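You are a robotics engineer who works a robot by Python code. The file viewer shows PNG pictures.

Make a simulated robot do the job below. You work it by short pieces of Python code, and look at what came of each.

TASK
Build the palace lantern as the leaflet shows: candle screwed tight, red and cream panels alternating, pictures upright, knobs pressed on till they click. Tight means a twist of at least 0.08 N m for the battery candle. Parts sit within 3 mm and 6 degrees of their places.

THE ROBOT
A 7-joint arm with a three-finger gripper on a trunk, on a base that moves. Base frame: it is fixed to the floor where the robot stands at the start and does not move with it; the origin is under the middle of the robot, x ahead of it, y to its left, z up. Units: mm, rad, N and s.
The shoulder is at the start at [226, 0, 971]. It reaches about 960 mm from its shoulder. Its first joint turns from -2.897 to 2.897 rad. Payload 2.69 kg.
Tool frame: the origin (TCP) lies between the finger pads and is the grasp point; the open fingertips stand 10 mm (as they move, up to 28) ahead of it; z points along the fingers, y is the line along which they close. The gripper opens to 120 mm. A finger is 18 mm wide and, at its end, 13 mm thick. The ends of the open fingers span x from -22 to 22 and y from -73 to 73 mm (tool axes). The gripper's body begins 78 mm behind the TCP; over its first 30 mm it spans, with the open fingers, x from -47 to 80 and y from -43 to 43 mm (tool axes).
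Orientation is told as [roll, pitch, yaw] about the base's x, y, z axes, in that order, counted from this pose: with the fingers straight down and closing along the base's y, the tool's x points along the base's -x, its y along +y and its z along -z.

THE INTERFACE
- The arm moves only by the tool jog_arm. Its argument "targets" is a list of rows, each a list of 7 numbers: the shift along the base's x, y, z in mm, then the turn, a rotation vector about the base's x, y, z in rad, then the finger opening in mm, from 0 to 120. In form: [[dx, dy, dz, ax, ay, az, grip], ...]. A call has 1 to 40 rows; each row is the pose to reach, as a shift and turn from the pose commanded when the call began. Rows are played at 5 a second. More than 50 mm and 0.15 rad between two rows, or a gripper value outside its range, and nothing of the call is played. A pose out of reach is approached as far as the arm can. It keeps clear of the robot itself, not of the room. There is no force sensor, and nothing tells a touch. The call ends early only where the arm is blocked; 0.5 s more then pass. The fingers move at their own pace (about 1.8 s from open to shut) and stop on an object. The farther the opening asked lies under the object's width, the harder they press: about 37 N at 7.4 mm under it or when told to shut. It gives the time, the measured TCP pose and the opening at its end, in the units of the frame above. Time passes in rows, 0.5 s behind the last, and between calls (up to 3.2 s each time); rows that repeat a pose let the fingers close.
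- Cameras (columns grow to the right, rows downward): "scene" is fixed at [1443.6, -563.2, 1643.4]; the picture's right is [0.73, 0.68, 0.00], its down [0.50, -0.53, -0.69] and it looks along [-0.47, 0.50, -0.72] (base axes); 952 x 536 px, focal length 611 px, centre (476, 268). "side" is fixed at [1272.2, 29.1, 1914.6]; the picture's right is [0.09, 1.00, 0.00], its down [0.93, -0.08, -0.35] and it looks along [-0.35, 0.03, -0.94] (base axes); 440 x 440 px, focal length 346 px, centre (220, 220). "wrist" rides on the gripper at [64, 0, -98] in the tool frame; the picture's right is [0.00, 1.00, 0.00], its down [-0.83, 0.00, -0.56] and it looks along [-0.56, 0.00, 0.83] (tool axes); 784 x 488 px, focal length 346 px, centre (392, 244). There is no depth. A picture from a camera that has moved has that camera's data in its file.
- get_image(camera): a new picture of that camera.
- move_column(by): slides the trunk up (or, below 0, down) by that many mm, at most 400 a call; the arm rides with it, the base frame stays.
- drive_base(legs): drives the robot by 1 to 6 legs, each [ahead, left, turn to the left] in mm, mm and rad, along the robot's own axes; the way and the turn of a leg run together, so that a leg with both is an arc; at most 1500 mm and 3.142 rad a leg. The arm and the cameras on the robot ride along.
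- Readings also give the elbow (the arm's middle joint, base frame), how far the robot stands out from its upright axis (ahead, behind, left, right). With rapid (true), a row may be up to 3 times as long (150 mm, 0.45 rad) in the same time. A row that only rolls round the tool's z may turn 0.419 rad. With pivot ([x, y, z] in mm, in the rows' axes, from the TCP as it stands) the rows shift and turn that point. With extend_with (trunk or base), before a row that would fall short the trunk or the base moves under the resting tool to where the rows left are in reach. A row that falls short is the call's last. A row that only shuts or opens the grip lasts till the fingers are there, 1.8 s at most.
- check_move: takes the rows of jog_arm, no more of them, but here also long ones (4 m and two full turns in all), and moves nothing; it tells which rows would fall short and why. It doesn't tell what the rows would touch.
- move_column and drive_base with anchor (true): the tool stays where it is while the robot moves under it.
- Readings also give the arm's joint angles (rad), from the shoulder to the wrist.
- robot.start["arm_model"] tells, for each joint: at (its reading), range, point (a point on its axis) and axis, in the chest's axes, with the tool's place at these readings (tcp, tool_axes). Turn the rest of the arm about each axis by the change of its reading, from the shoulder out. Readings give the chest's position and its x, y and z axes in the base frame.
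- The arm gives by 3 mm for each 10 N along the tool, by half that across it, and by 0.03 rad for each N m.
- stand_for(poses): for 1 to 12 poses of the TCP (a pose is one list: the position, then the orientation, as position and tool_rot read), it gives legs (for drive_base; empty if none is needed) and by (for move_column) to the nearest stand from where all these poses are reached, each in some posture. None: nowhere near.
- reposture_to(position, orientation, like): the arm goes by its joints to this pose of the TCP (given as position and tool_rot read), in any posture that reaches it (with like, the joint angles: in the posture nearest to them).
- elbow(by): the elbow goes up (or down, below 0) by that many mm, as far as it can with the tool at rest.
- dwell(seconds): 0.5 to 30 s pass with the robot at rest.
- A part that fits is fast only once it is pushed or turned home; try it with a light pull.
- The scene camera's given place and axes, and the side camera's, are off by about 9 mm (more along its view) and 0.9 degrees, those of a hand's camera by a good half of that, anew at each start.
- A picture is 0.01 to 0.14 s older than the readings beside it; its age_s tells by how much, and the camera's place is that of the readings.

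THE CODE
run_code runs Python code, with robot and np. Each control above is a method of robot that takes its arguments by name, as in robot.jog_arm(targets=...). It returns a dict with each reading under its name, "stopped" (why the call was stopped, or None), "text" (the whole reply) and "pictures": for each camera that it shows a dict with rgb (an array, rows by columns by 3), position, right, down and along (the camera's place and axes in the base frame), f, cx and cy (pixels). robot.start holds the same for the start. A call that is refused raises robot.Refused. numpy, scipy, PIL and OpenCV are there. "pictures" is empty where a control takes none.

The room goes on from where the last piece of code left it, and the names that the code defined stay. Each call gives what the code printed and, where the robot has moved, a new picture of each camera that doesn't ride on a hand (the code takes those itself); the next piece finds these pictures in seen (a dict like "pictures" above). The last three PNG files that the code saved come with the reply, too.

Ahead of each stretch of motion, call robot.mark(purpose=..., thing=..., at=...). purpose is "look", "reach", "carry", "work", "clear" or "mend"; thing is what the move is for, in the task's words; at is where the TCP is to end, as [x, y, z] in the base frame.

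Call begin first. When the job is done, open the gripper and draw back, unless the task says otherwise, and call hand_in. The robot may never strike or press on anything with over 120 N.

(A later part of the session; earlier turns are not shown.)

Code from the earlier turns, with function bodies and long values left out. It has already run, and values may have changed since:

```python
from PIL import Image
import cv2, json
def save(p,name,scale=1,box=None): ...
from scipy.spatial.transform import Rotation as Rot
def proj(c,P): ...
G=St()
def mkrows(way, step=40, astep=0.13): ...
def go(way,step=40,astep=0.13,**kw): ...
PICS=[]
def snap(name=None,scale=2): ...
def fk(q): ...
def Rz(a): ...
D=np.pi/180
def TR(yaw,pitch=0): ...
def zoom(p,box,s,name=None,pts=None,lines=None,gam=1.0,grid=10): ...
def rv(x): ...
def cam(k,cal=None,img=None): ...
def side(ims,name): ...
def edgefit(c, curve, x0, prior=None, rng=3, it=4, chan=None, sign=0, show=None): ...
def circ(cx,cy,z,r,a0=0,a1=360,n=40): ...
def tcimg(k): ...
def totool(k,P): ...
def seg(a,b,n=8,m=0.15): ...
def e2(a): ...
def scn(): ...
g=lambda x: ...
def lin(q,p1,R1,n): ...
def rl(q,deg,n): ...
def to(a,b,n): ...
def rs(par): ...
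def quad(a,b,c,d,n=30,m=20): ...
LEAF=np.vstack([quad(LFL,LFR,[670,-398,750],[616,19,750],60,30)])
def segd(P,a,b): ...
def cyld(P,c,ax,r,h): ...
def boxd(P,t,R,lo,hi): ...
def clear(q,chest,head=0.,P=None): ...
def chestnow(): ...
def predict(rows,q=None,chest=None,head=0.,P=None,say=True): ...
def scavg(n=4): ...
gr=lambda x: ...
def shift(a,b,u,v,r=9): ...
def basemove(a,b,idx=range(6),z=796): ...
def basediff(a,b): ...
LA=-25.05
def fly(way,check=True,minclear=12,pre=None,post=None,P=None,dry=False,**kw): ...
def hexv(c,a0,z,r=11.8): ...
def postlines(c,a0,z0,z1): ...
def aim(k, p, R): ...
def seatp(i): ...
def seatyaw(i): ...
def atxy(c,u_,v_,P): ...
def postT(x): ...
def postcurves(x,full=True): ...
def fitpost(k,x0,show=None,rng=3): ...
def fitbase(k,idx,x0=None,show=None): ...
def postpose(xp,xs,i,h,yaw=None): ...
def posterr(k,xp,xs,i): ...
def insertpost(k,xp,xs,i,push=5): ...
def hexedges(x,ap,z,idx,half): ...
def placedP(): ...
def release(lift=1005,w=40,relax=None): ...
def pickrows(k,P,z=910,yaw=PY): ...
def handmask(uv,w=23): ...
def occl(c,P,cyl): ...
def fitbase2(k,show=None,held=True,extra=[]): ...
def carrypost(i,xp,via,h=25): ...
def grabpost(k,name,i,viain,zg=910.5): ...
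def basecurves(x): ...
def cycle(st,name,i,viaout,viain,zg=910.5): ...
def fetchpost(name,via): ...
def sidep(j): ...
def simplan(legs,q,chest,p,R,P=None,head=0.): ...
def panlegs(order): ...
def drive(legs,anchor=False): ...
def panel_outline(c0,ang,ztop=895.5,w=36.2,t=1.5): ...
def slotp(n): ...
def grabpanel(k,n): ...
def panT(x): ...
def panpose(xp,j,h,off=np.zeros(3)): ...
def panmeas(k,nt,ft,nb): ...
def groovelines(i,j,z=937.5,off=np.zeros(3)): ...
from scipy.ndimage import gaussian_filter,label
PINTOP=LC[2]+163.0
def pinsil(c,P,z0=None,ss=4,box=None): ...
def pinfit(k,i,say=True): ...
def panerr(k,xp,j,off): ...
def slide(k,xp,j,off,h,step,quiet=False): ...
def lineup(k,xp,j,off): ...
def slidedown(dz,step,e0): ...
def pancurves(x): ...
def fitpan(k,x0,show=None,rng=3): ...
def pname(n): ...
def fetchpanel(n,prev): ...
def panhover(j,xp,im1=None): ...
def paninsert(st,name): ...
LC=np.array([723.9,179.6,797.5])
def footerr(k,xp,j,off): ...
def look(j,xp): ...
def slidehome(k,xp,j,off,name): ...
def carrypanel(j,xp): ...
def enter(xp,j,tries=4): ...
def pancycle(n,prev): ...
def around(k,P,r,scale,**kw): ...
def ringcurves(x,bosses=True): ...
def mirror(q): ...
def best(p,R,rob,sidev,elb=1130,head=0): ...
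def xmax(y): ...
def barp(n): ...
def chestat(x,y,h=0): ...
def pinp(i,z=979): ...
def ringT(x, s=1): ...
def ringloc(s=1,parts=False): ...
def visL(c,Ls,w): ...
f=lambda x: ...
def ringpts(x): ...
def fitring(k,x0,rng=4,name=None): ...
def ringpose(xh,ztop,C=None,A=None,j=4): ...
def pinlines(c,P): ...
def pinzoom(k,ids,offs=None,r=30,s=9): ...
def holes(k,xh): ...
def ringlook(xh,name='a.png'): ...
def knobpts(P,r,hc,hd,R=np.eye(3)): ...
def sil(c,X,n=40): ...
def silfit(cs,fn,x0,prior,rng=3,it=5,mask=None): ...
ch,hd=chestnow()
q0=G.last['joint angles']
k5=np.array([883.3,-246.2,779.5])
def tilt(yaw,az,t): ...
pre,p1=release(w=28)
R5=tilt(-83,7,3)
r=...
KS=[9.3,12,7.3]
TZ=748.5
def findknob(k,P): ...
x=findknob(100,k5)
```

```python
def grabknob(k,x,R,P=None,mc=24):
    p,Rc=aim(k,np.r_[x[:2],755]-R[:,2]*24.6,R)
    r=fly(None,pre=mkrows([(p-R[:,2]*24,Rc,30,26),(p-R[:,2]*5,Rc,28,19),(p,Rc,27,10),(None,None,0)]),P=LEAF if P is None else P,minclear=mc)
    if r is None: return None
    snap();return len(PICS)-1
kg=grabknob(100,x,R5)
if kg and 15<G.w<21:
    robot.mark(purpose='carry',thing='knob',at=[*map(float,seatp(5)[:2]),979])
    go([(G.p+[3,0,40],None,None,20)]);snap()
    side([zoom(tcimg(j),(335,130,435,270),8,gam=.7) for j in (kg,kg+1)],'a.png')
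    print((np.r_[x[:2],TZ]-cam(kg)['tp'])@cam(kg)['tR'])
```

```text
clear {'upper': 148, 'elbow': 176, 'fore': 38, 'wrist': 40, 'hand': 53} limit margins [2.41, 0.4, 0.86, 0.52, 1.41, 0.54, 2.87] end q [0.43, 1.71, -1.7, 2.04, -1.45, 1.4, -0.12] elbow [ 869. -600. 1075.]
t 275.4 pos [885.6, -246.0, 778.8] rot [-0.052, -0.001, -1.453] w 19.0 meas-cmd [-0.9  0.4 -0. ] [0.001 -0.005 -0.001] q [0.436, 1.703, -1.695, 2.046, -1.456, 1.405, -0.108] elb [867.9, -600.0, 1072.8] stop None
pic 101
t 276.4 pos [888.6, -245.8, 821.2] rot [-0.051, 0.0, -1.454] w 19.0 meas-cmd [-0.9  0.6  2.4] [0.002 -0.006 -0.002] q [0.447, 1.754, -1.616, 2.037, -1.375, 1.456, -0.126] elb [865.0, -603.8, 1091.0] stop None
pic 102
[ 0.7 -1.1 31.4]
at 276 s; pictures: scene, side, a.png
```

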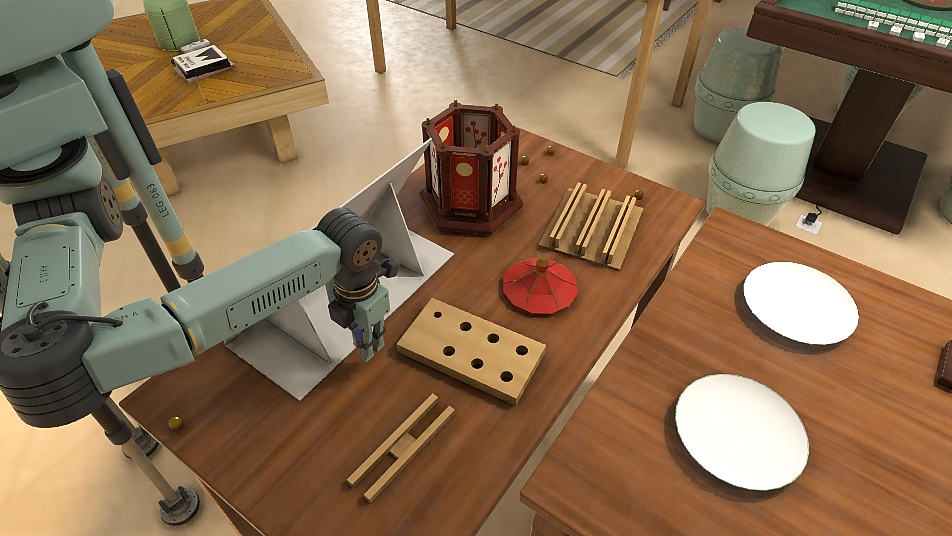

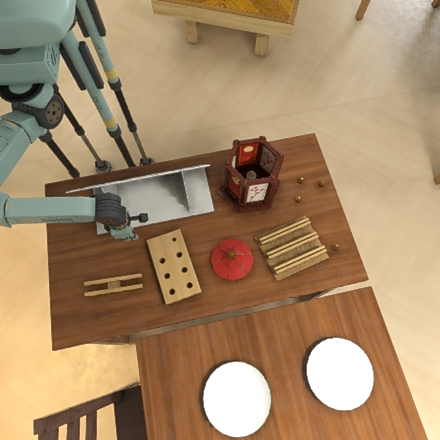

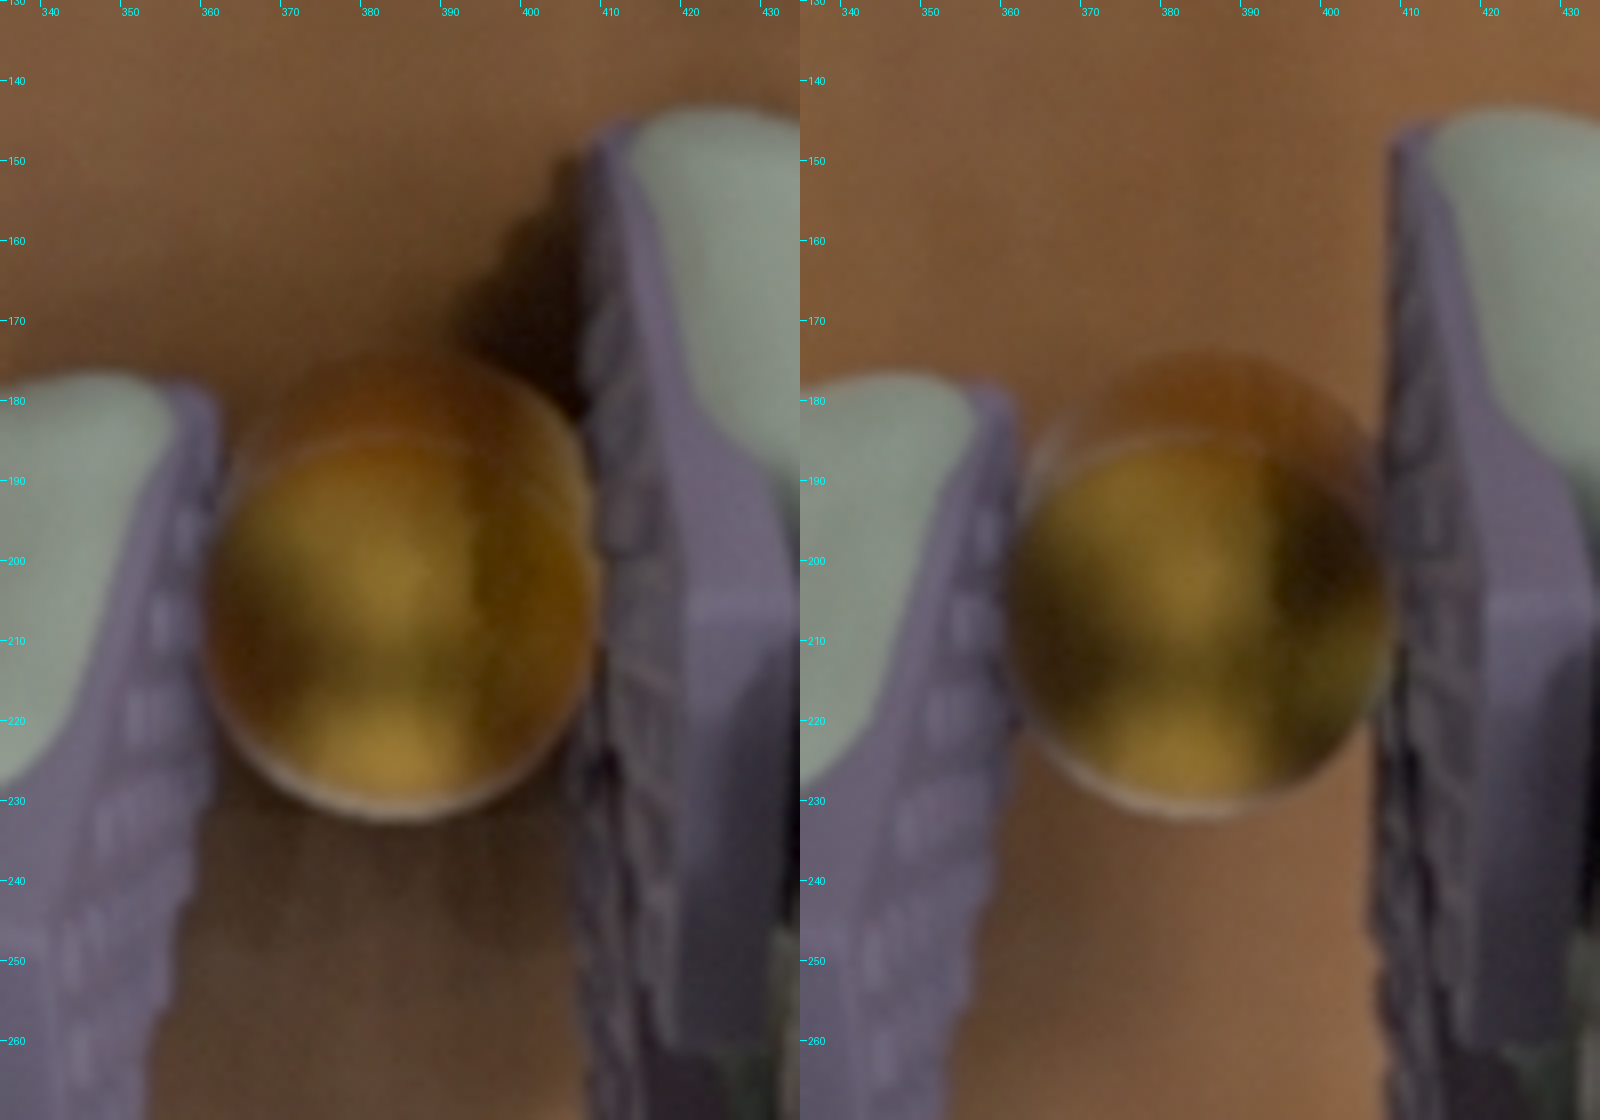

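```python
RF=np.diag([-1.,1,-1])
def knobT(x): return knobpts(np.array(x[:3]),*x[3:6],R=RF)
def fitknob(k,z,shape=None,ps=.05):
    tc=tcimg(k);shape=KS if shape is None else shape
    x,e,m=silfit([tc],lambda x,ci:knobT(x),[0,0,z]+list(shape),[3,2,.05,ps,ps,ps],rng=4,it=6,mask=lambda uv,n,ci:np.abs(n[:,1])>.25)
    print('knob in hand',x.round(2).tolist(),e,m);G.imk=zoom(tc,(345,160,425,245),8,gam=.7,lines=[sil(tc,knobT(x))[0]]);return x
ims=[]
for k in (101,102):
    xk=fitknob(k,31.0,[9.5,12,7.3],ps=2);ims.append(G.imk)
side(ims,'a.png')
for kk,ids in ((99,(4,5,1)),):
    side(pinzoom(kk,ids,r=28),'b.png')
```

```text
knob in hand [0.25, -0.12, 31.0, 9.74, 11.09, 7.2] 0.2 33
knob in hand [0.1, -0.07, 31.0, 9.57, 11.13, 6.99] 0.2 33
at 276 s; pictures: a.png, b.png
```

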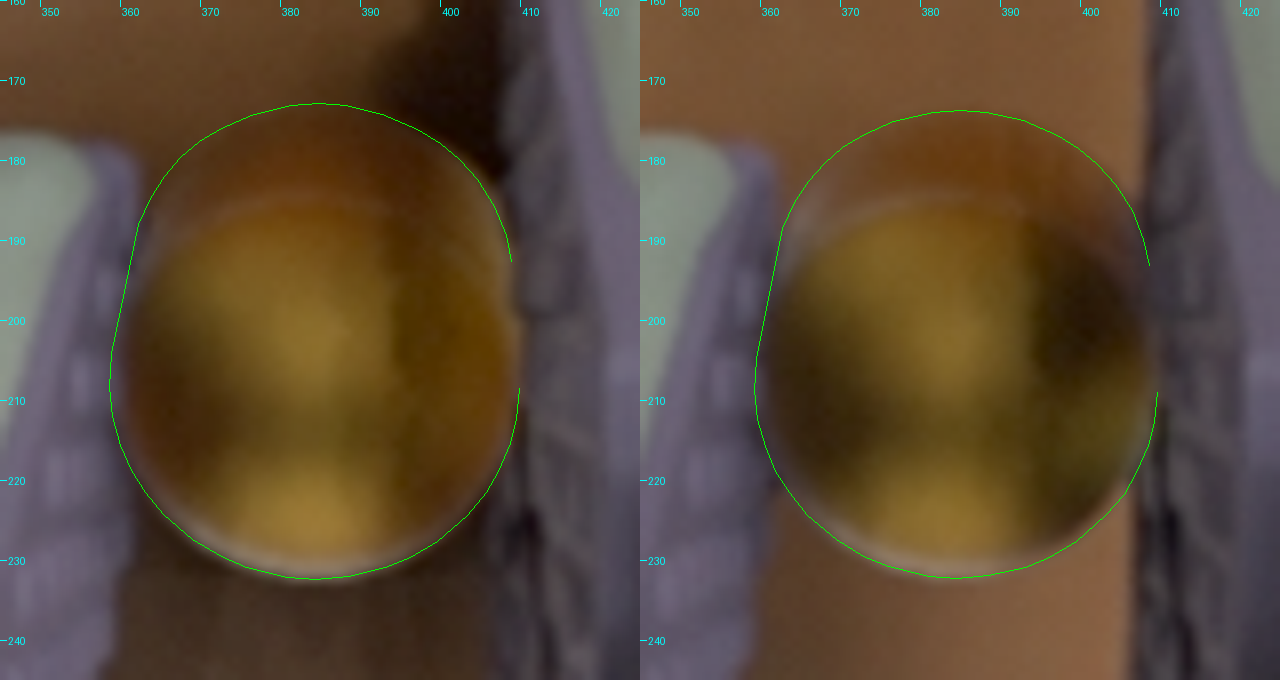

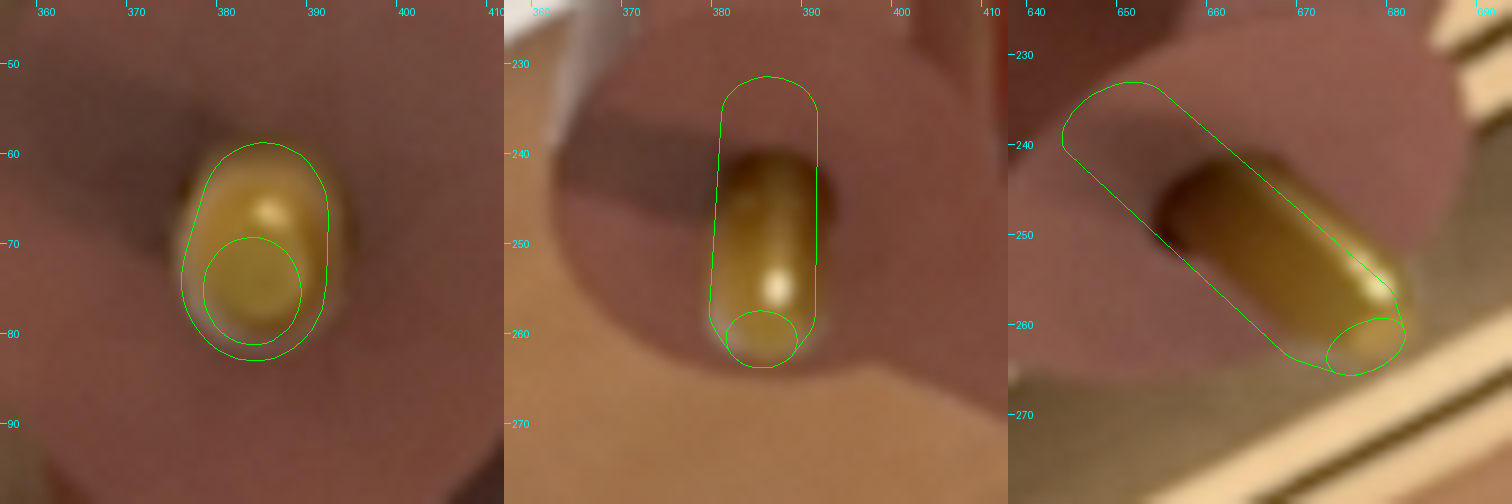

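```python
KS=[9.55,11.1,7.05];RZ=947.3
def knobpose(xk,P,zb,yaw):
    R=TR(yaw);return np.r_[P[:2],zb]-R@np.array(xk[:3]),R
def ringW(x):
    L=[];V=[np.array([x[0],x[1],x[2]])+85*e2(x[3]+60*i) for i in range(6)]
    for i in range(6):
        n=e2(x[3]+60*i+30)
        for s in (1,-1): L.append(seg(V[i]+s*8*n,V[(i+1)%6]+s*8*n,14,.16))
        L.append(circ(*V[i],13.7,x[3]+60*i-80,x[3]+60*i+80,n=22))
    return L
KNOBS=[]
def fitringW(k,x0=None,rng=4,held=True,pz=.4):
    c=cam(k);x0=np.array([LC[0],LC[1],RZ,LA]) if x0 is None else x0
    M=visL(c,ringW(x0),PICS[k]['w']+4)
    for n,L in enumerate(ringW(x0)):
        u=proj(c,L)
        if held: M[n]&=~((np.abs(u[:,0]-385)<32)&(u[:,1]>168)&(u[:,1]<238))
        for i in range(6):
            X=knobpts(np.r_[seatp(i)[:2],RZ],*KS) if i in KNOBS else np.vstack([circ(*seatp(i)[:2],RZ,3.5),circ(*seatp(i)[:2],961,3.5)])
            if ((X-c['position'])@c['along']).min()<15: continue
            h=cv2.convexHull(proj(c,X).astype(np.float32))
            M[n]&=np.array([cv2.pointPolygonTest(h,(float(a),float(b)),True)<-4 for a,b in u])
    def f(x):
        out=[]
        for L,m in zip(ringW(x),M):
            lb,n=label(m)
            out+=[L[lb==j+1] for j in range(n) if (lb==j+1).sum()>2]
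        return out
    x,e,n=edgefit(c,f,x0,prior=[4,4,pz,1],rng=rng,it=6);print('ring',(x-[LC[0],LC[1],RZ,LA]).round(2).tolist(),e,n)
    G.rl=[proj(c,L) for L in f(x)];return x
def holep(x,i): return np.r_[x[:3]]+85*e2(x[3]+60*i)
def pinX(P): return np.vstack([circ(P[0],P[1],RZ+1,3.5),circ(P[0],P[1],PINTOP-2.5,3.5),circ(P[0],P[1],PINTOP,2.0)])
def fitpin(k,P):
    c=cam(k);x,e,m=silfit([c],lambda x,ci:pinX(x),P[:2],[2,2],rng=2.5,it=5);G.pl=[sil(c,pinX(x))[0]];return x,e
x99=fitringW(99,held=False)
for i in (4,5,1): x,e=fitpin(99,holep(x99,i));print(i,(x-holep(x99,i)[:2]).round(2),e)
xk=np.array([0.1,-0.07,31.0])
p,R=knobpose(xk,seatp(5),PINTOP+36,-25);p0=G.p.copy()
way=[(p0+[22,15,75],None,None,40),([918,20,1000],TR(-55),None,70),([815,128,1045],TR(-33),None,50),(p+[4,3,16],R,None,15),(p,R,None)]
r=fly(way,P=LEAF,minclear=10)
if r:
    snap();k=len(PICS)-1;xr=fitringW(k);xp,e=fitpin(k,holep(xr,5));print((xp-holep(xr,5)[:2]).round(2),e)
    zoom(cam(k),(250,0,784,400),3,'a.png',lines=G.rl+G.pl,gam=.7,grid=0)
```

```text
ring [-0.09, 0.53, -0.49, 0.18] 0.26 140
4 [-0.5  0.3] 0.25
5 [ 1.  -0.4] 0.31
1 [1.2 0.9] 0.38
clear {'upper': 67, 'elbow': 60, 'fore': 58, 'wrist': 45, 'hand': 21} limit margins [2.09, 0.17, 0.96, 0.55, 1.5, 0.15, 1.93] end q [-0.65, 1.97, -1.52, 1.1, -1.23, 1.79, -0.92] elbow [ 775. -253. 1174.]
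t 280.4 pos [730.1, 95.5, 1028.8] rot [0.005, 0.005, -0.441] w 19.0 meas-cmd [-1.3  0.6  1.3] [0.007 0.002 -0.005] q [-0.648, 1.953, -1.485, 1.105, -1.257, 1.806, -0.902] elb [775.4, -252.1, 1167.5] stop None
pic 103
ring [-0.25, -0.35, 0.09, 0.2] 0.26 87
[-0.3  0.1] 0.62
at 280 s; pictures: scene, side, a.png
```

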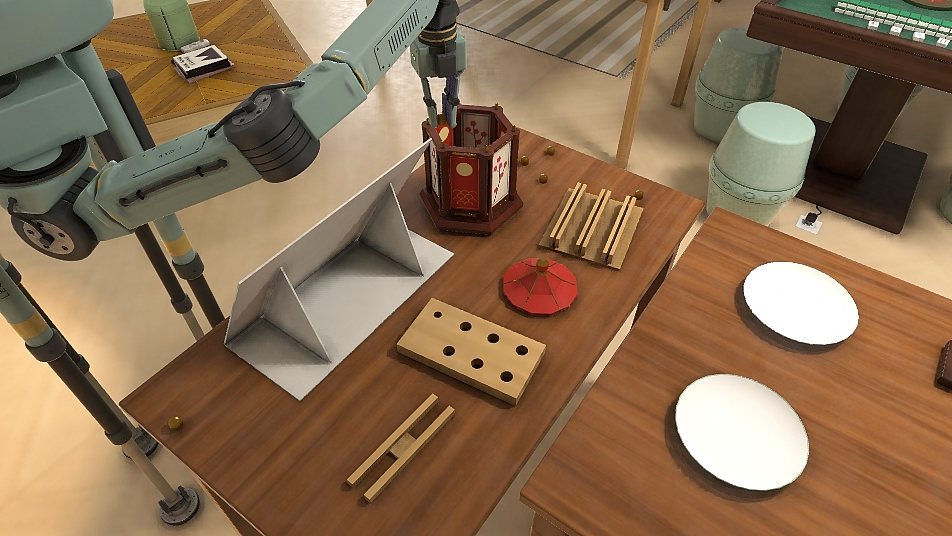

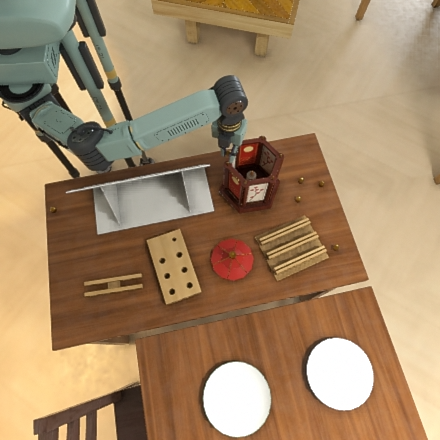

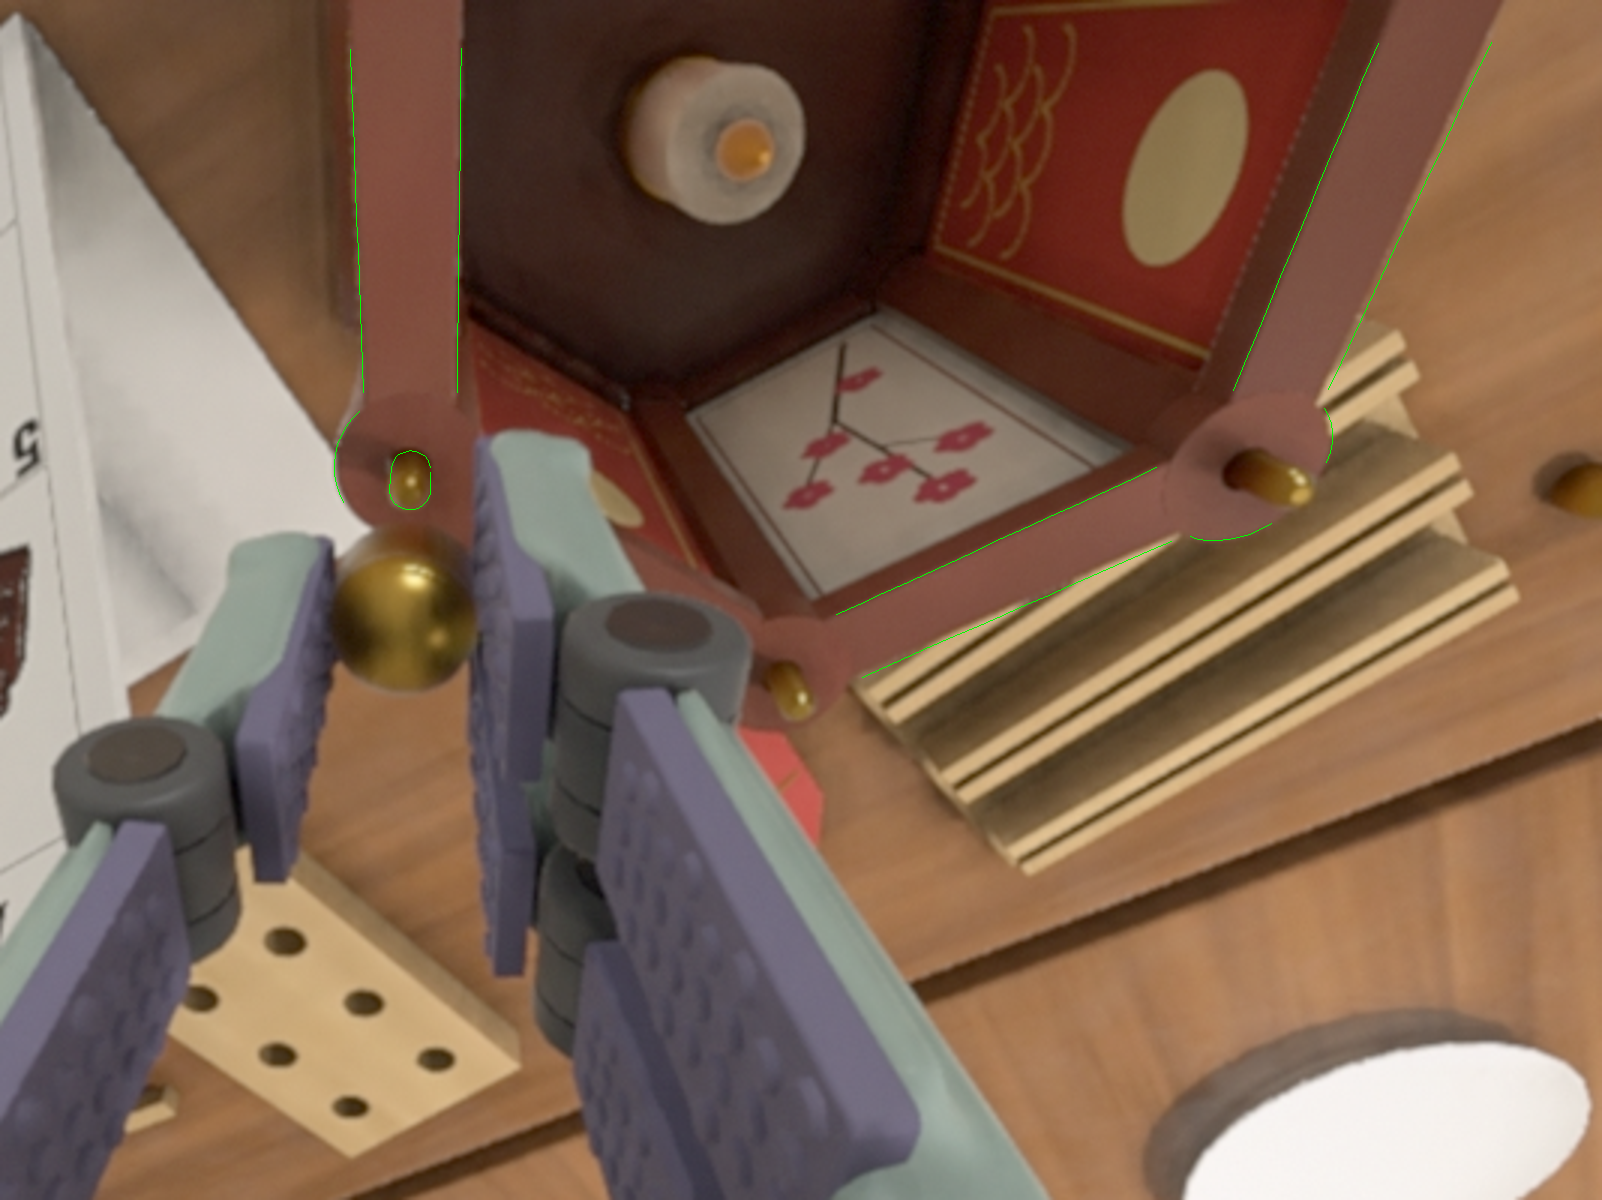

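```python
def knoberr(k,xk,i,x0=None,off=(0,0)):
    xr=fitringW(k,x0);c=cam(k);b=c['tp']+c['tR']@np.array(xk[:3]);h=holep(xr,i)+[off[0],off[1],0]
    d=b-h;d[2]=b[2]-(xr[2]+RZ)/2;print('knob bottom - hole',d.round(2));G.imr=zoom(c,(300,60,480,260),5,lines=G.rl,gam=.7,grid=0);return d,xr
xk2=fitknob(k,31.0)
p,R=aim(k,*knobpose(xk,holep(xr,5),PINTOP+3.5,-25))
R=rv(Rot.from_matrix(R@G.R.T).as_rotvec()*[.6,.6,0])@G.R
p=p+ (aim(k,*knobpose(xk,holep(xr,5),PINTOP+3.5,-25))[1]-R)@xk
go([(p+[0,0,9],R,None,24),(p,R,None,9)])
snap();k=len(PICS)-1;d,xr=knoberr(k,xk,5);G.imr.save('a.png')
```

```text
knob in hand [0.39, 0.24, 31.0, 9.34, 11.09, 7.05] 0.44 37
t 281.4 pos [731.2, 94.1, 993.1] rot [0.005, 0.005, -0.441] w 19.0 meas-cmd [-1.3 -0.1  0.1] [0.010 0.004 -0.005] q [-0.616, 1.909, -1.503, 1.18, -1.278, 1.752, -0.873] elb [789.6, -254.0, 1151.2] stop None
pic 104
ring [-0.28, -0.22, -0.79, 0.35] 0.42 82
knob bottom - hole [-0.4  0.2 15.3]
at 281 s; pictures: scene, side, a.png
```

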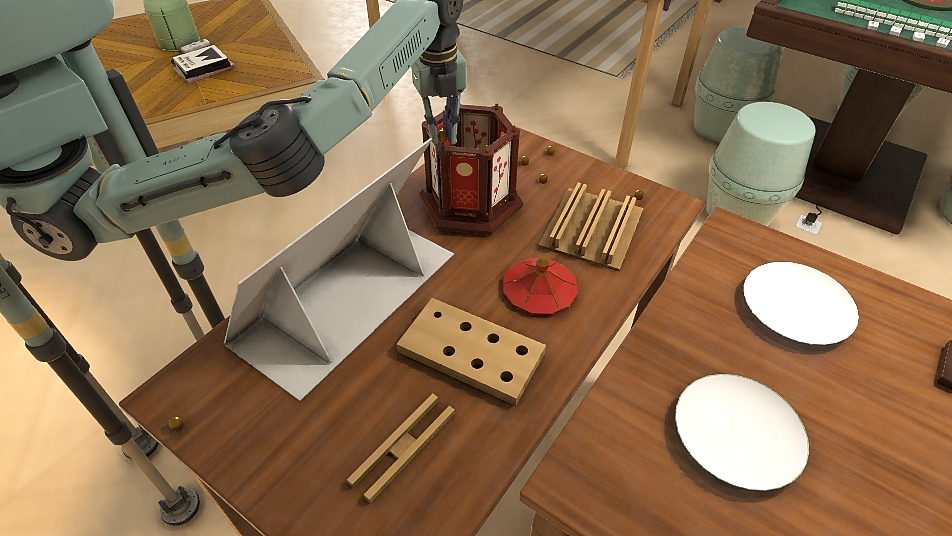

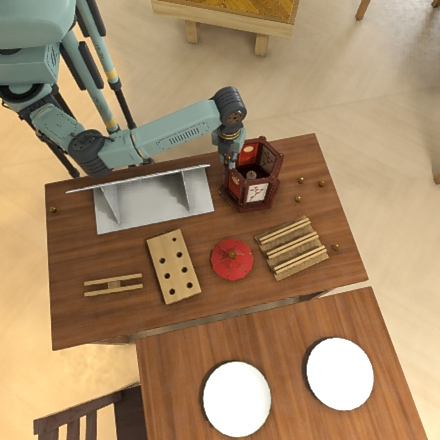

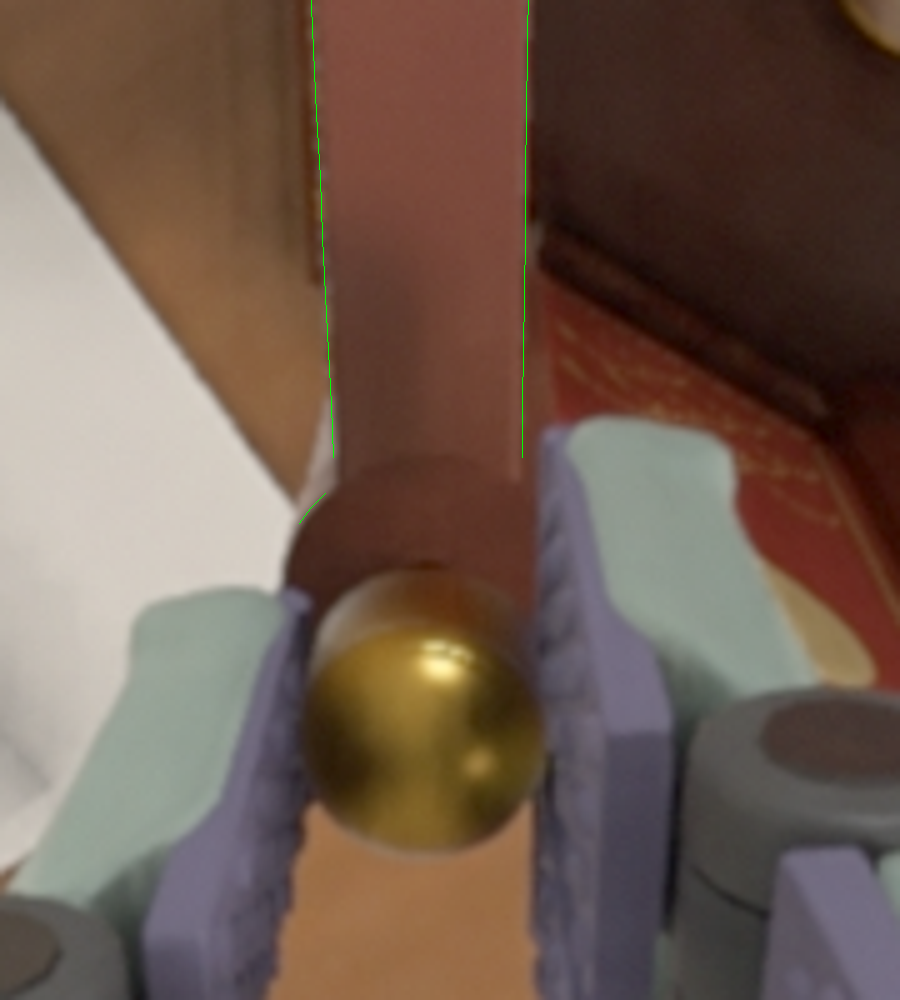

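```python
e0=cam(k)['tp']-G.p;pz=G.p-np.r_[d[:2]*.7,d[2]]
robot.mark(purpose='work',thing='knob',at=[*map(float,seatp(5)[:2]),978.3])
go([(pz,None,None,4)]);snap();k=len(PICS)-1
print('give',(cam(k)['tp']-G.p-e0).round(1),G.w);d,xr=knoberr(k,xk,5);fitknob(k,31);side([G.imr,G.imk],'a.png')
```

```text
t 282.7 pos [731.8, 93.4, 978.5] rot [-0.002, -0.004, -0.442] w 19.0 meas-cmd [-1.  -0.6  0.9] [0.000 -0.001 -0.006] q [-0.613, 1.892, -1.517, 1.199, -1.29, 1.737, -0.866] elb [791.8, -254.7, 1147.9] stop None
pic 105
give [-0.1 -1.3  0.8] 19.0
ring [-0.81, -0.8, -0.19, 0.11] 0.29 64
knob bottom - hole [ 0.8 -0.9  0.5]
knob in hand [0.44, 0.22, 31.0, 9.48, 11.09, 7.05] 0.27 39
at 283 s; pictures: scene, side, a.png
```

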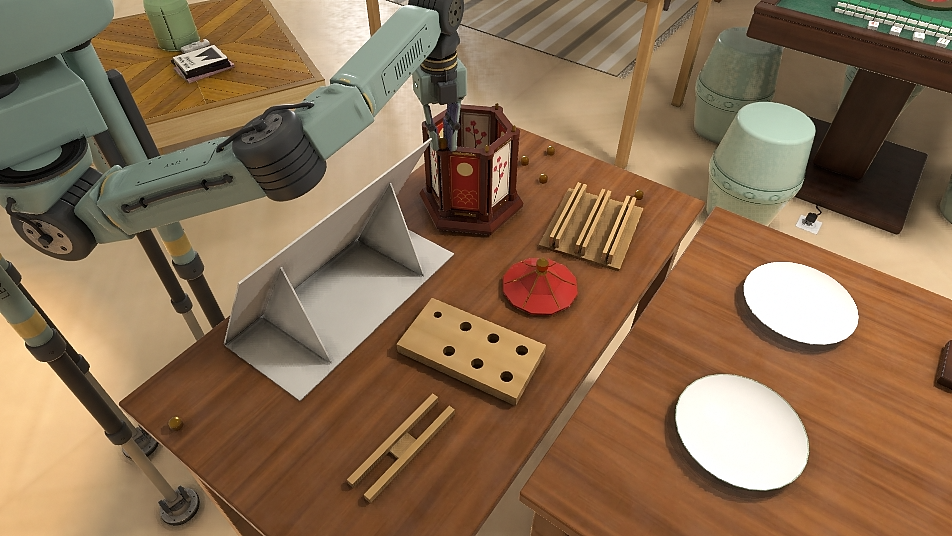

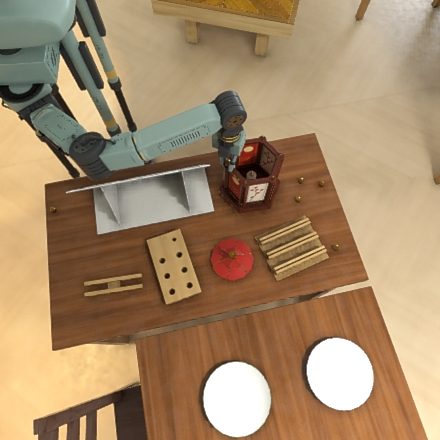

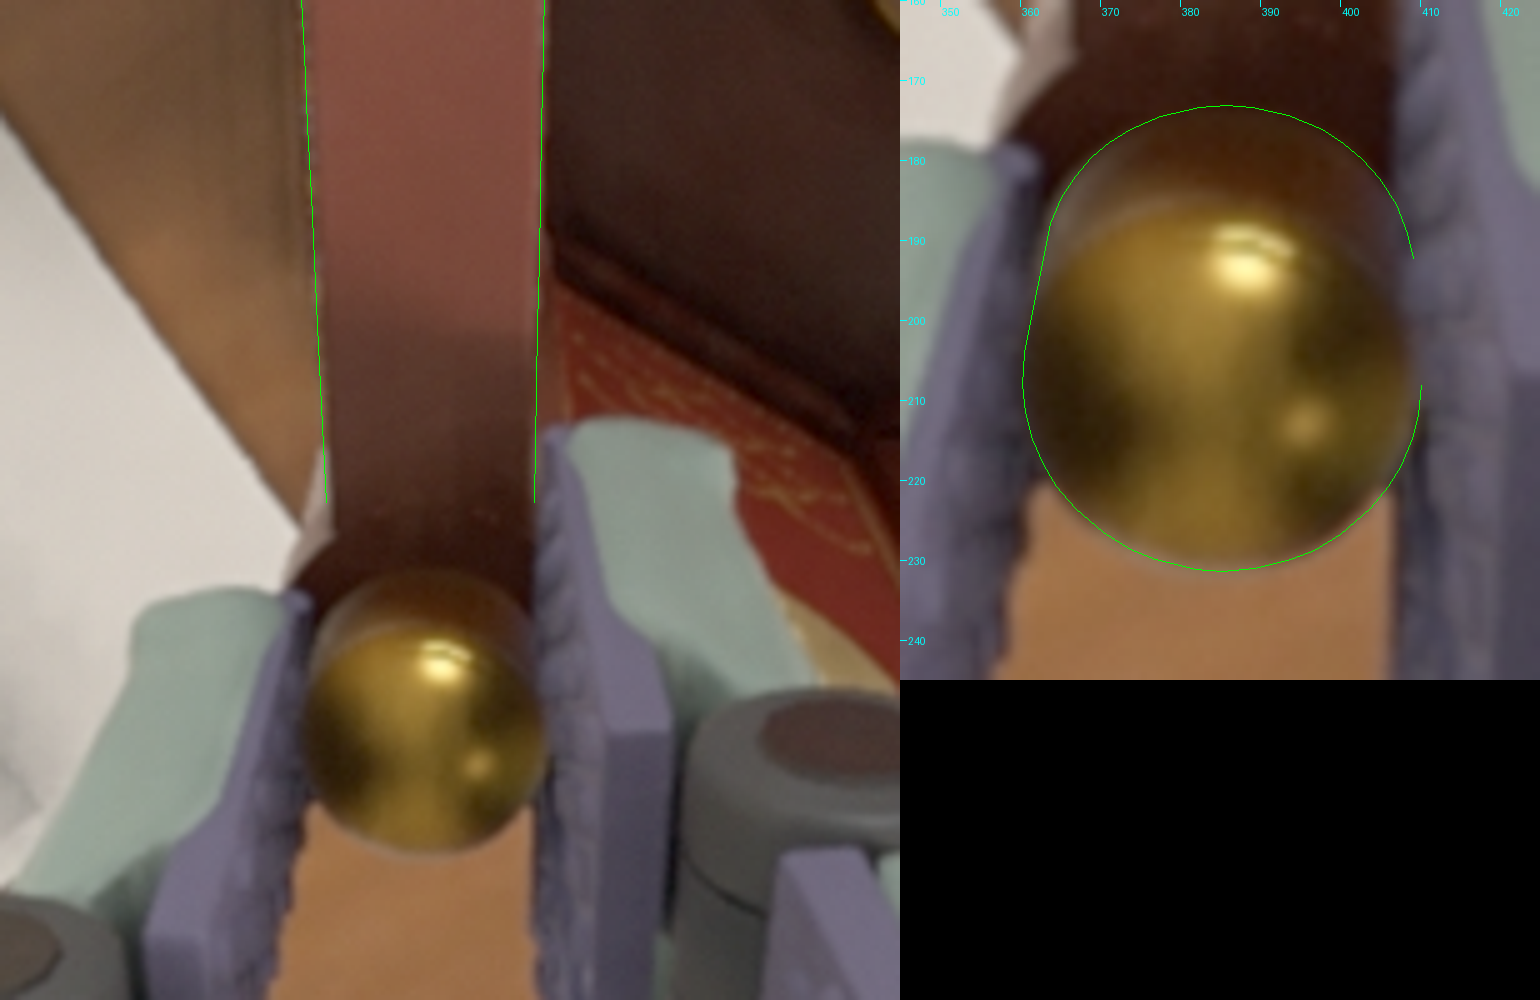

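```python
kb=k
go([(G.p-[0.4,-0.5,8],None,None,3)]);snap();k=len(PICS)-1
print('give',(cam(k)['tp']-G.p-e0).round(1),G.w);d,xr=knoberr(k,xk,5);fitknob(k,31);side([G.imr,G.imk],'a.png')
def ringcam(k,x0=None):
    # ring height and place as the camera alone sees it
    x=fitringW(k,x0,pz=5);c=cam(k);return x,[(holep(x,i)-c['tp'])@c['tR'] for i in range(6)]
for j in (kb,k): print(ringcam(j)[1][5].round(2))
def flip(a,b,box,s,name):
    A,B=[np.array(zoom(tcimg(j),box,s,gam=.7,grid=0).convert('L')) for j in (a,b)]
    Image.fromarray(np.dstack([A,B,B])).save(name)
flip(kb,k,(280,0,784,330),3,'b.png')
```

```text
t 283.7 pos [731.4, 94.7, 979.4] rot [0.006, -0.003, -0.441] w 18.3 meas-cmd [-1.   0.2  9.8] [0.008 -0.003 -0.005] q [-0.611, 1.89, -1.517, 1.204, -1.293, 1.73, -0.862] elb [792.4, -256.2, 1143.0] stop None
pic 106
give [ 0.2 -1.   8.6] 18.3
ring [-0.65, 0.12, 0.11, -0.2] 0.26 65
knob bottom - hole [ 1.1 -0.7  0.1]
knob in hand [0.23, 0.18, 31.0, 9.53, 11.09, 7.05] 0.26 36
ring [-0.79, -0.83, -0.22, 0.13] 0.26 63
[ 1.2  0.4 31.7]
ring [-0.71, 0.17, 0.17, -0.24] 0.27 65
[ 1.5  0.1 31. ]
at 284 s; pictures: scene, side, a.png, b.png
```

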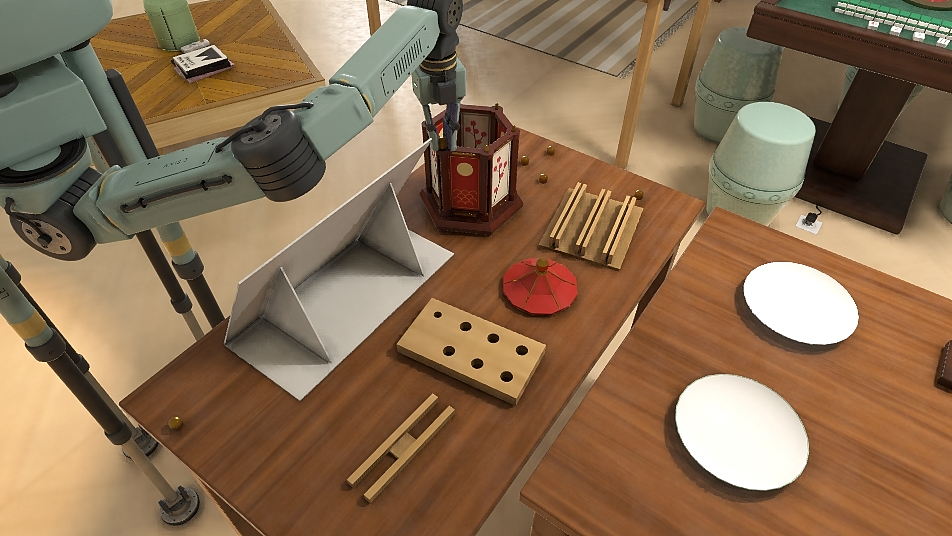

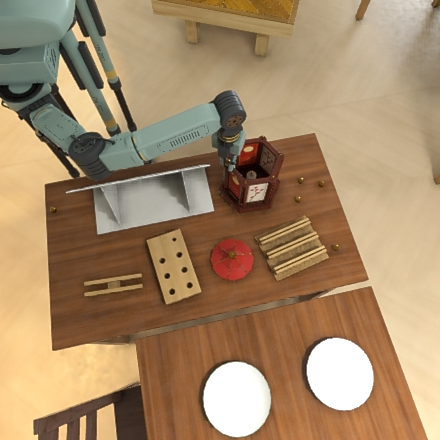

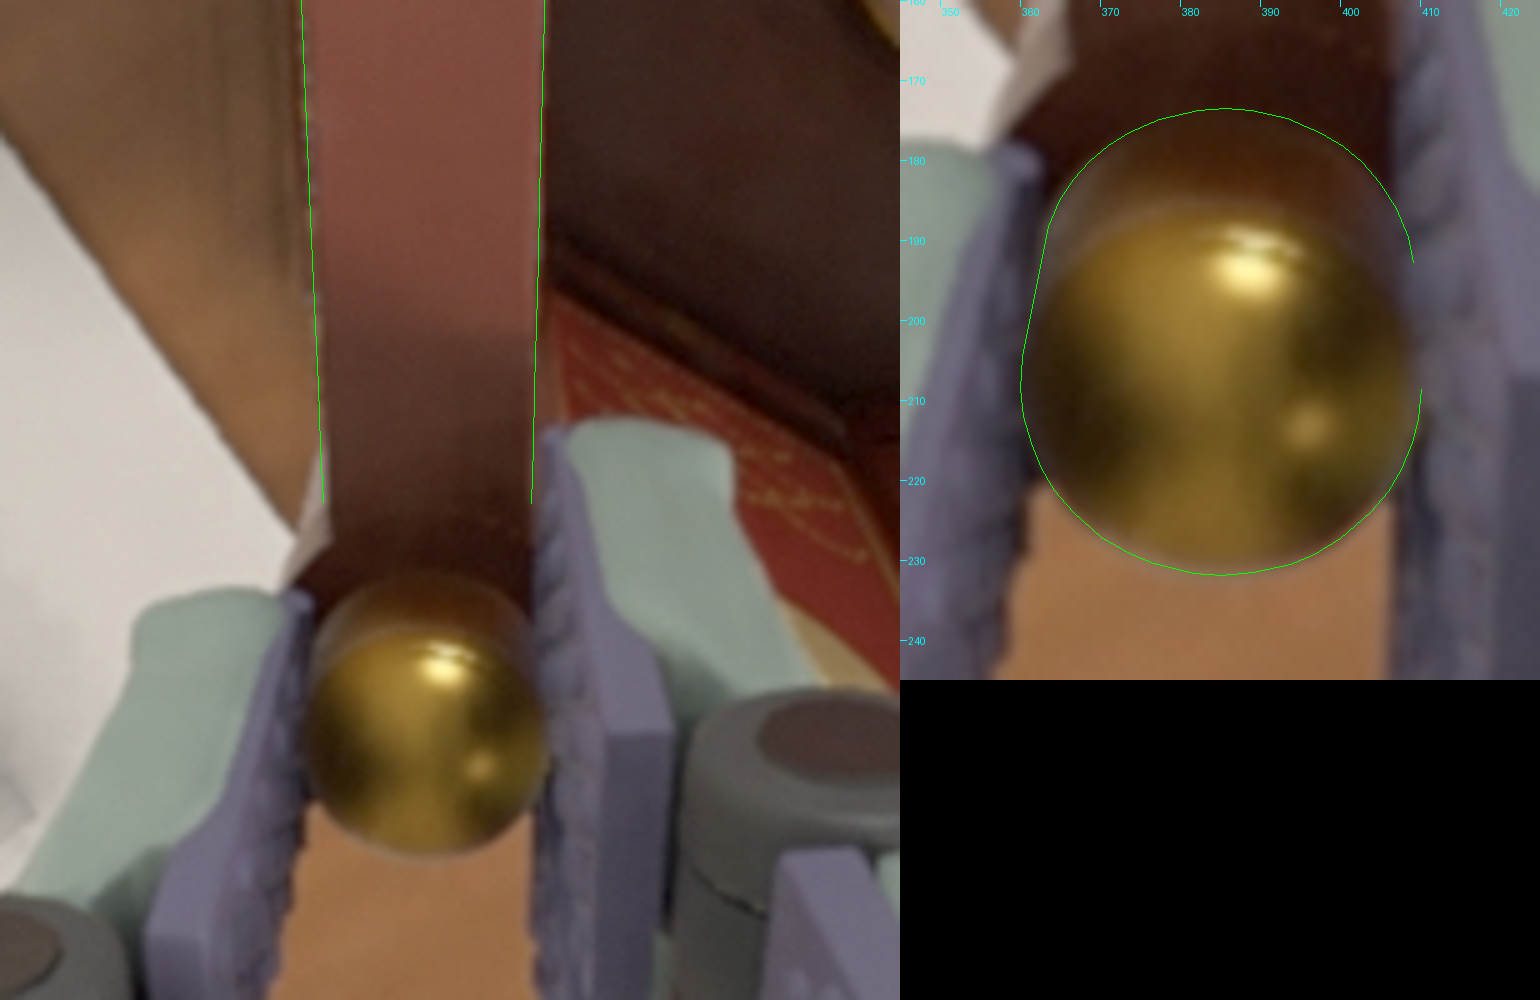

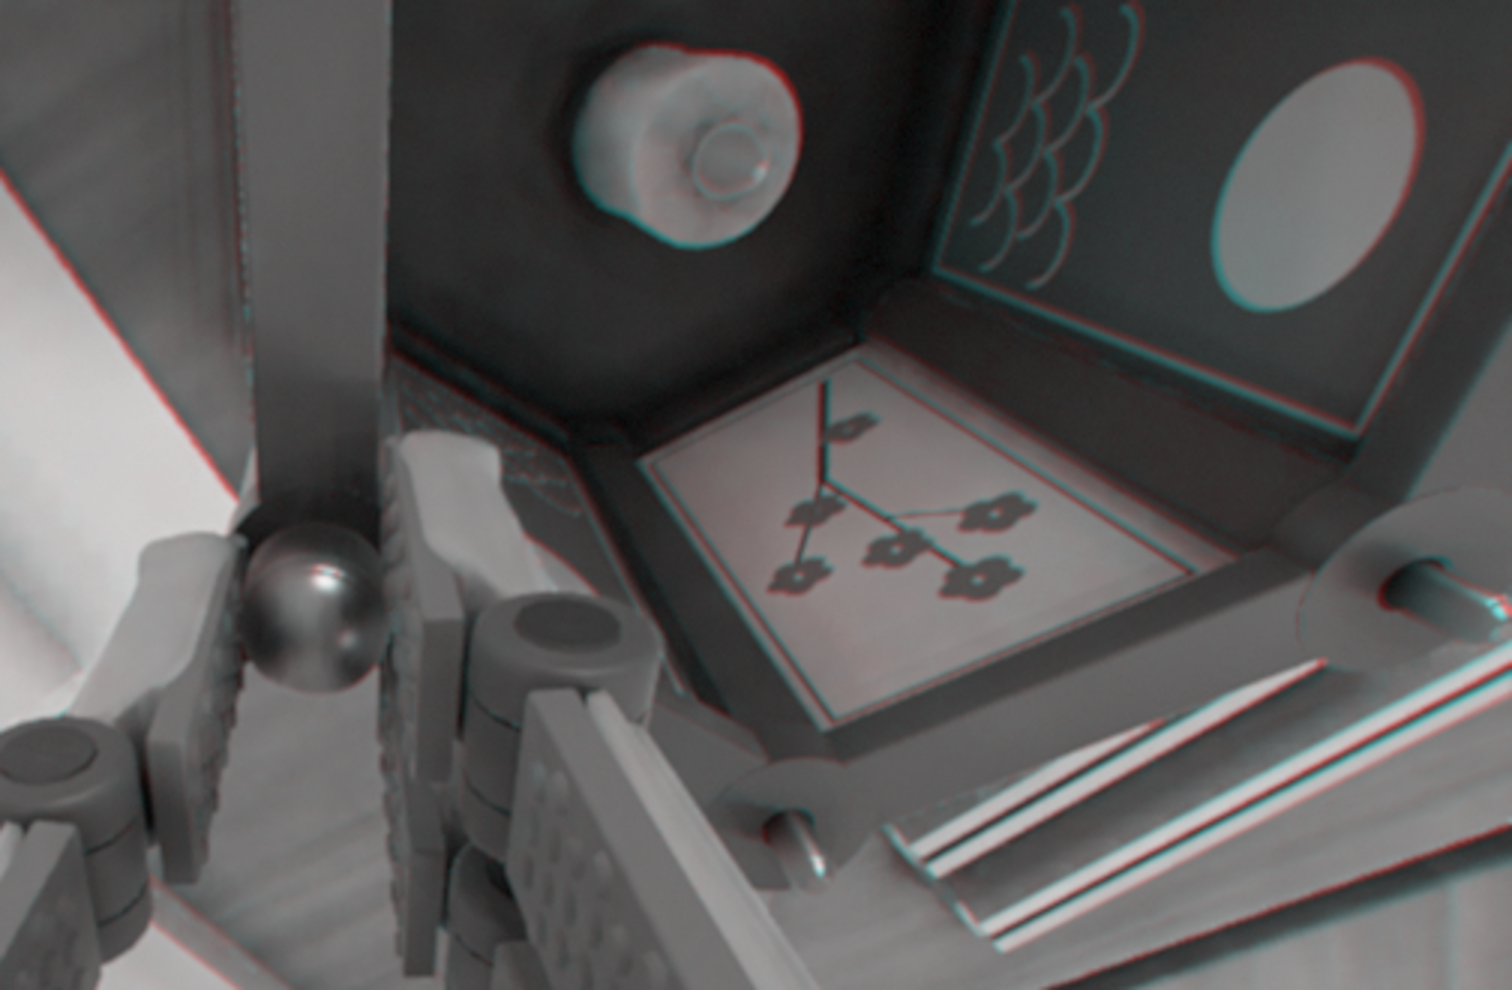

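```python
kp=k
go([(G.p+[0,0,12.5],None,None,4.2)]);snap();k=len(PICS)-1
print('give',(cam(k)['tp']-G.p-e0).round(1),G.w);d,xr=knoberr(k,xk,5);fitknob(k,31);side([G.imr,G.imk],'a.png')
print(ringcam(k)[1][5].round(2))
flip(kb,k,(280,0,784,330),3,'b.png')
zoom(scn(),(410,70,540,240),7,'c.png',gam=.7,grid=0)
```

```text
t 284.6 pos [732.0, 94.6, 981.8] rot [0.001, -0.001, -0.443] w 18.3 meas-cmd [-0.4  0.1 -0.3] [0.004 0.001 -0.007] q [-0.616, 1.897, -1.515, 1.19, -1.286, 1.742, -0.867] elb [787.1, -257.4, 1149.0] stop None
pic 107
give [ 0.4 -0.7 -0.4] 18.3
ring [0.28, -0.39, 0.9, 0.73] 0.5 66
knob bottom - hole [-1.1 -0.2  3.3]
knob in hand [0.22, 0.18, 31.0, 9.54, 11.09, 7.05] 0.27 36
ring [0.2, -0.36, 0.97, 0.69] 0.48 67
[-0.6  0.6 33.8]
at 285 s; pictures: scene, side, a.png, b.png, c.png
```

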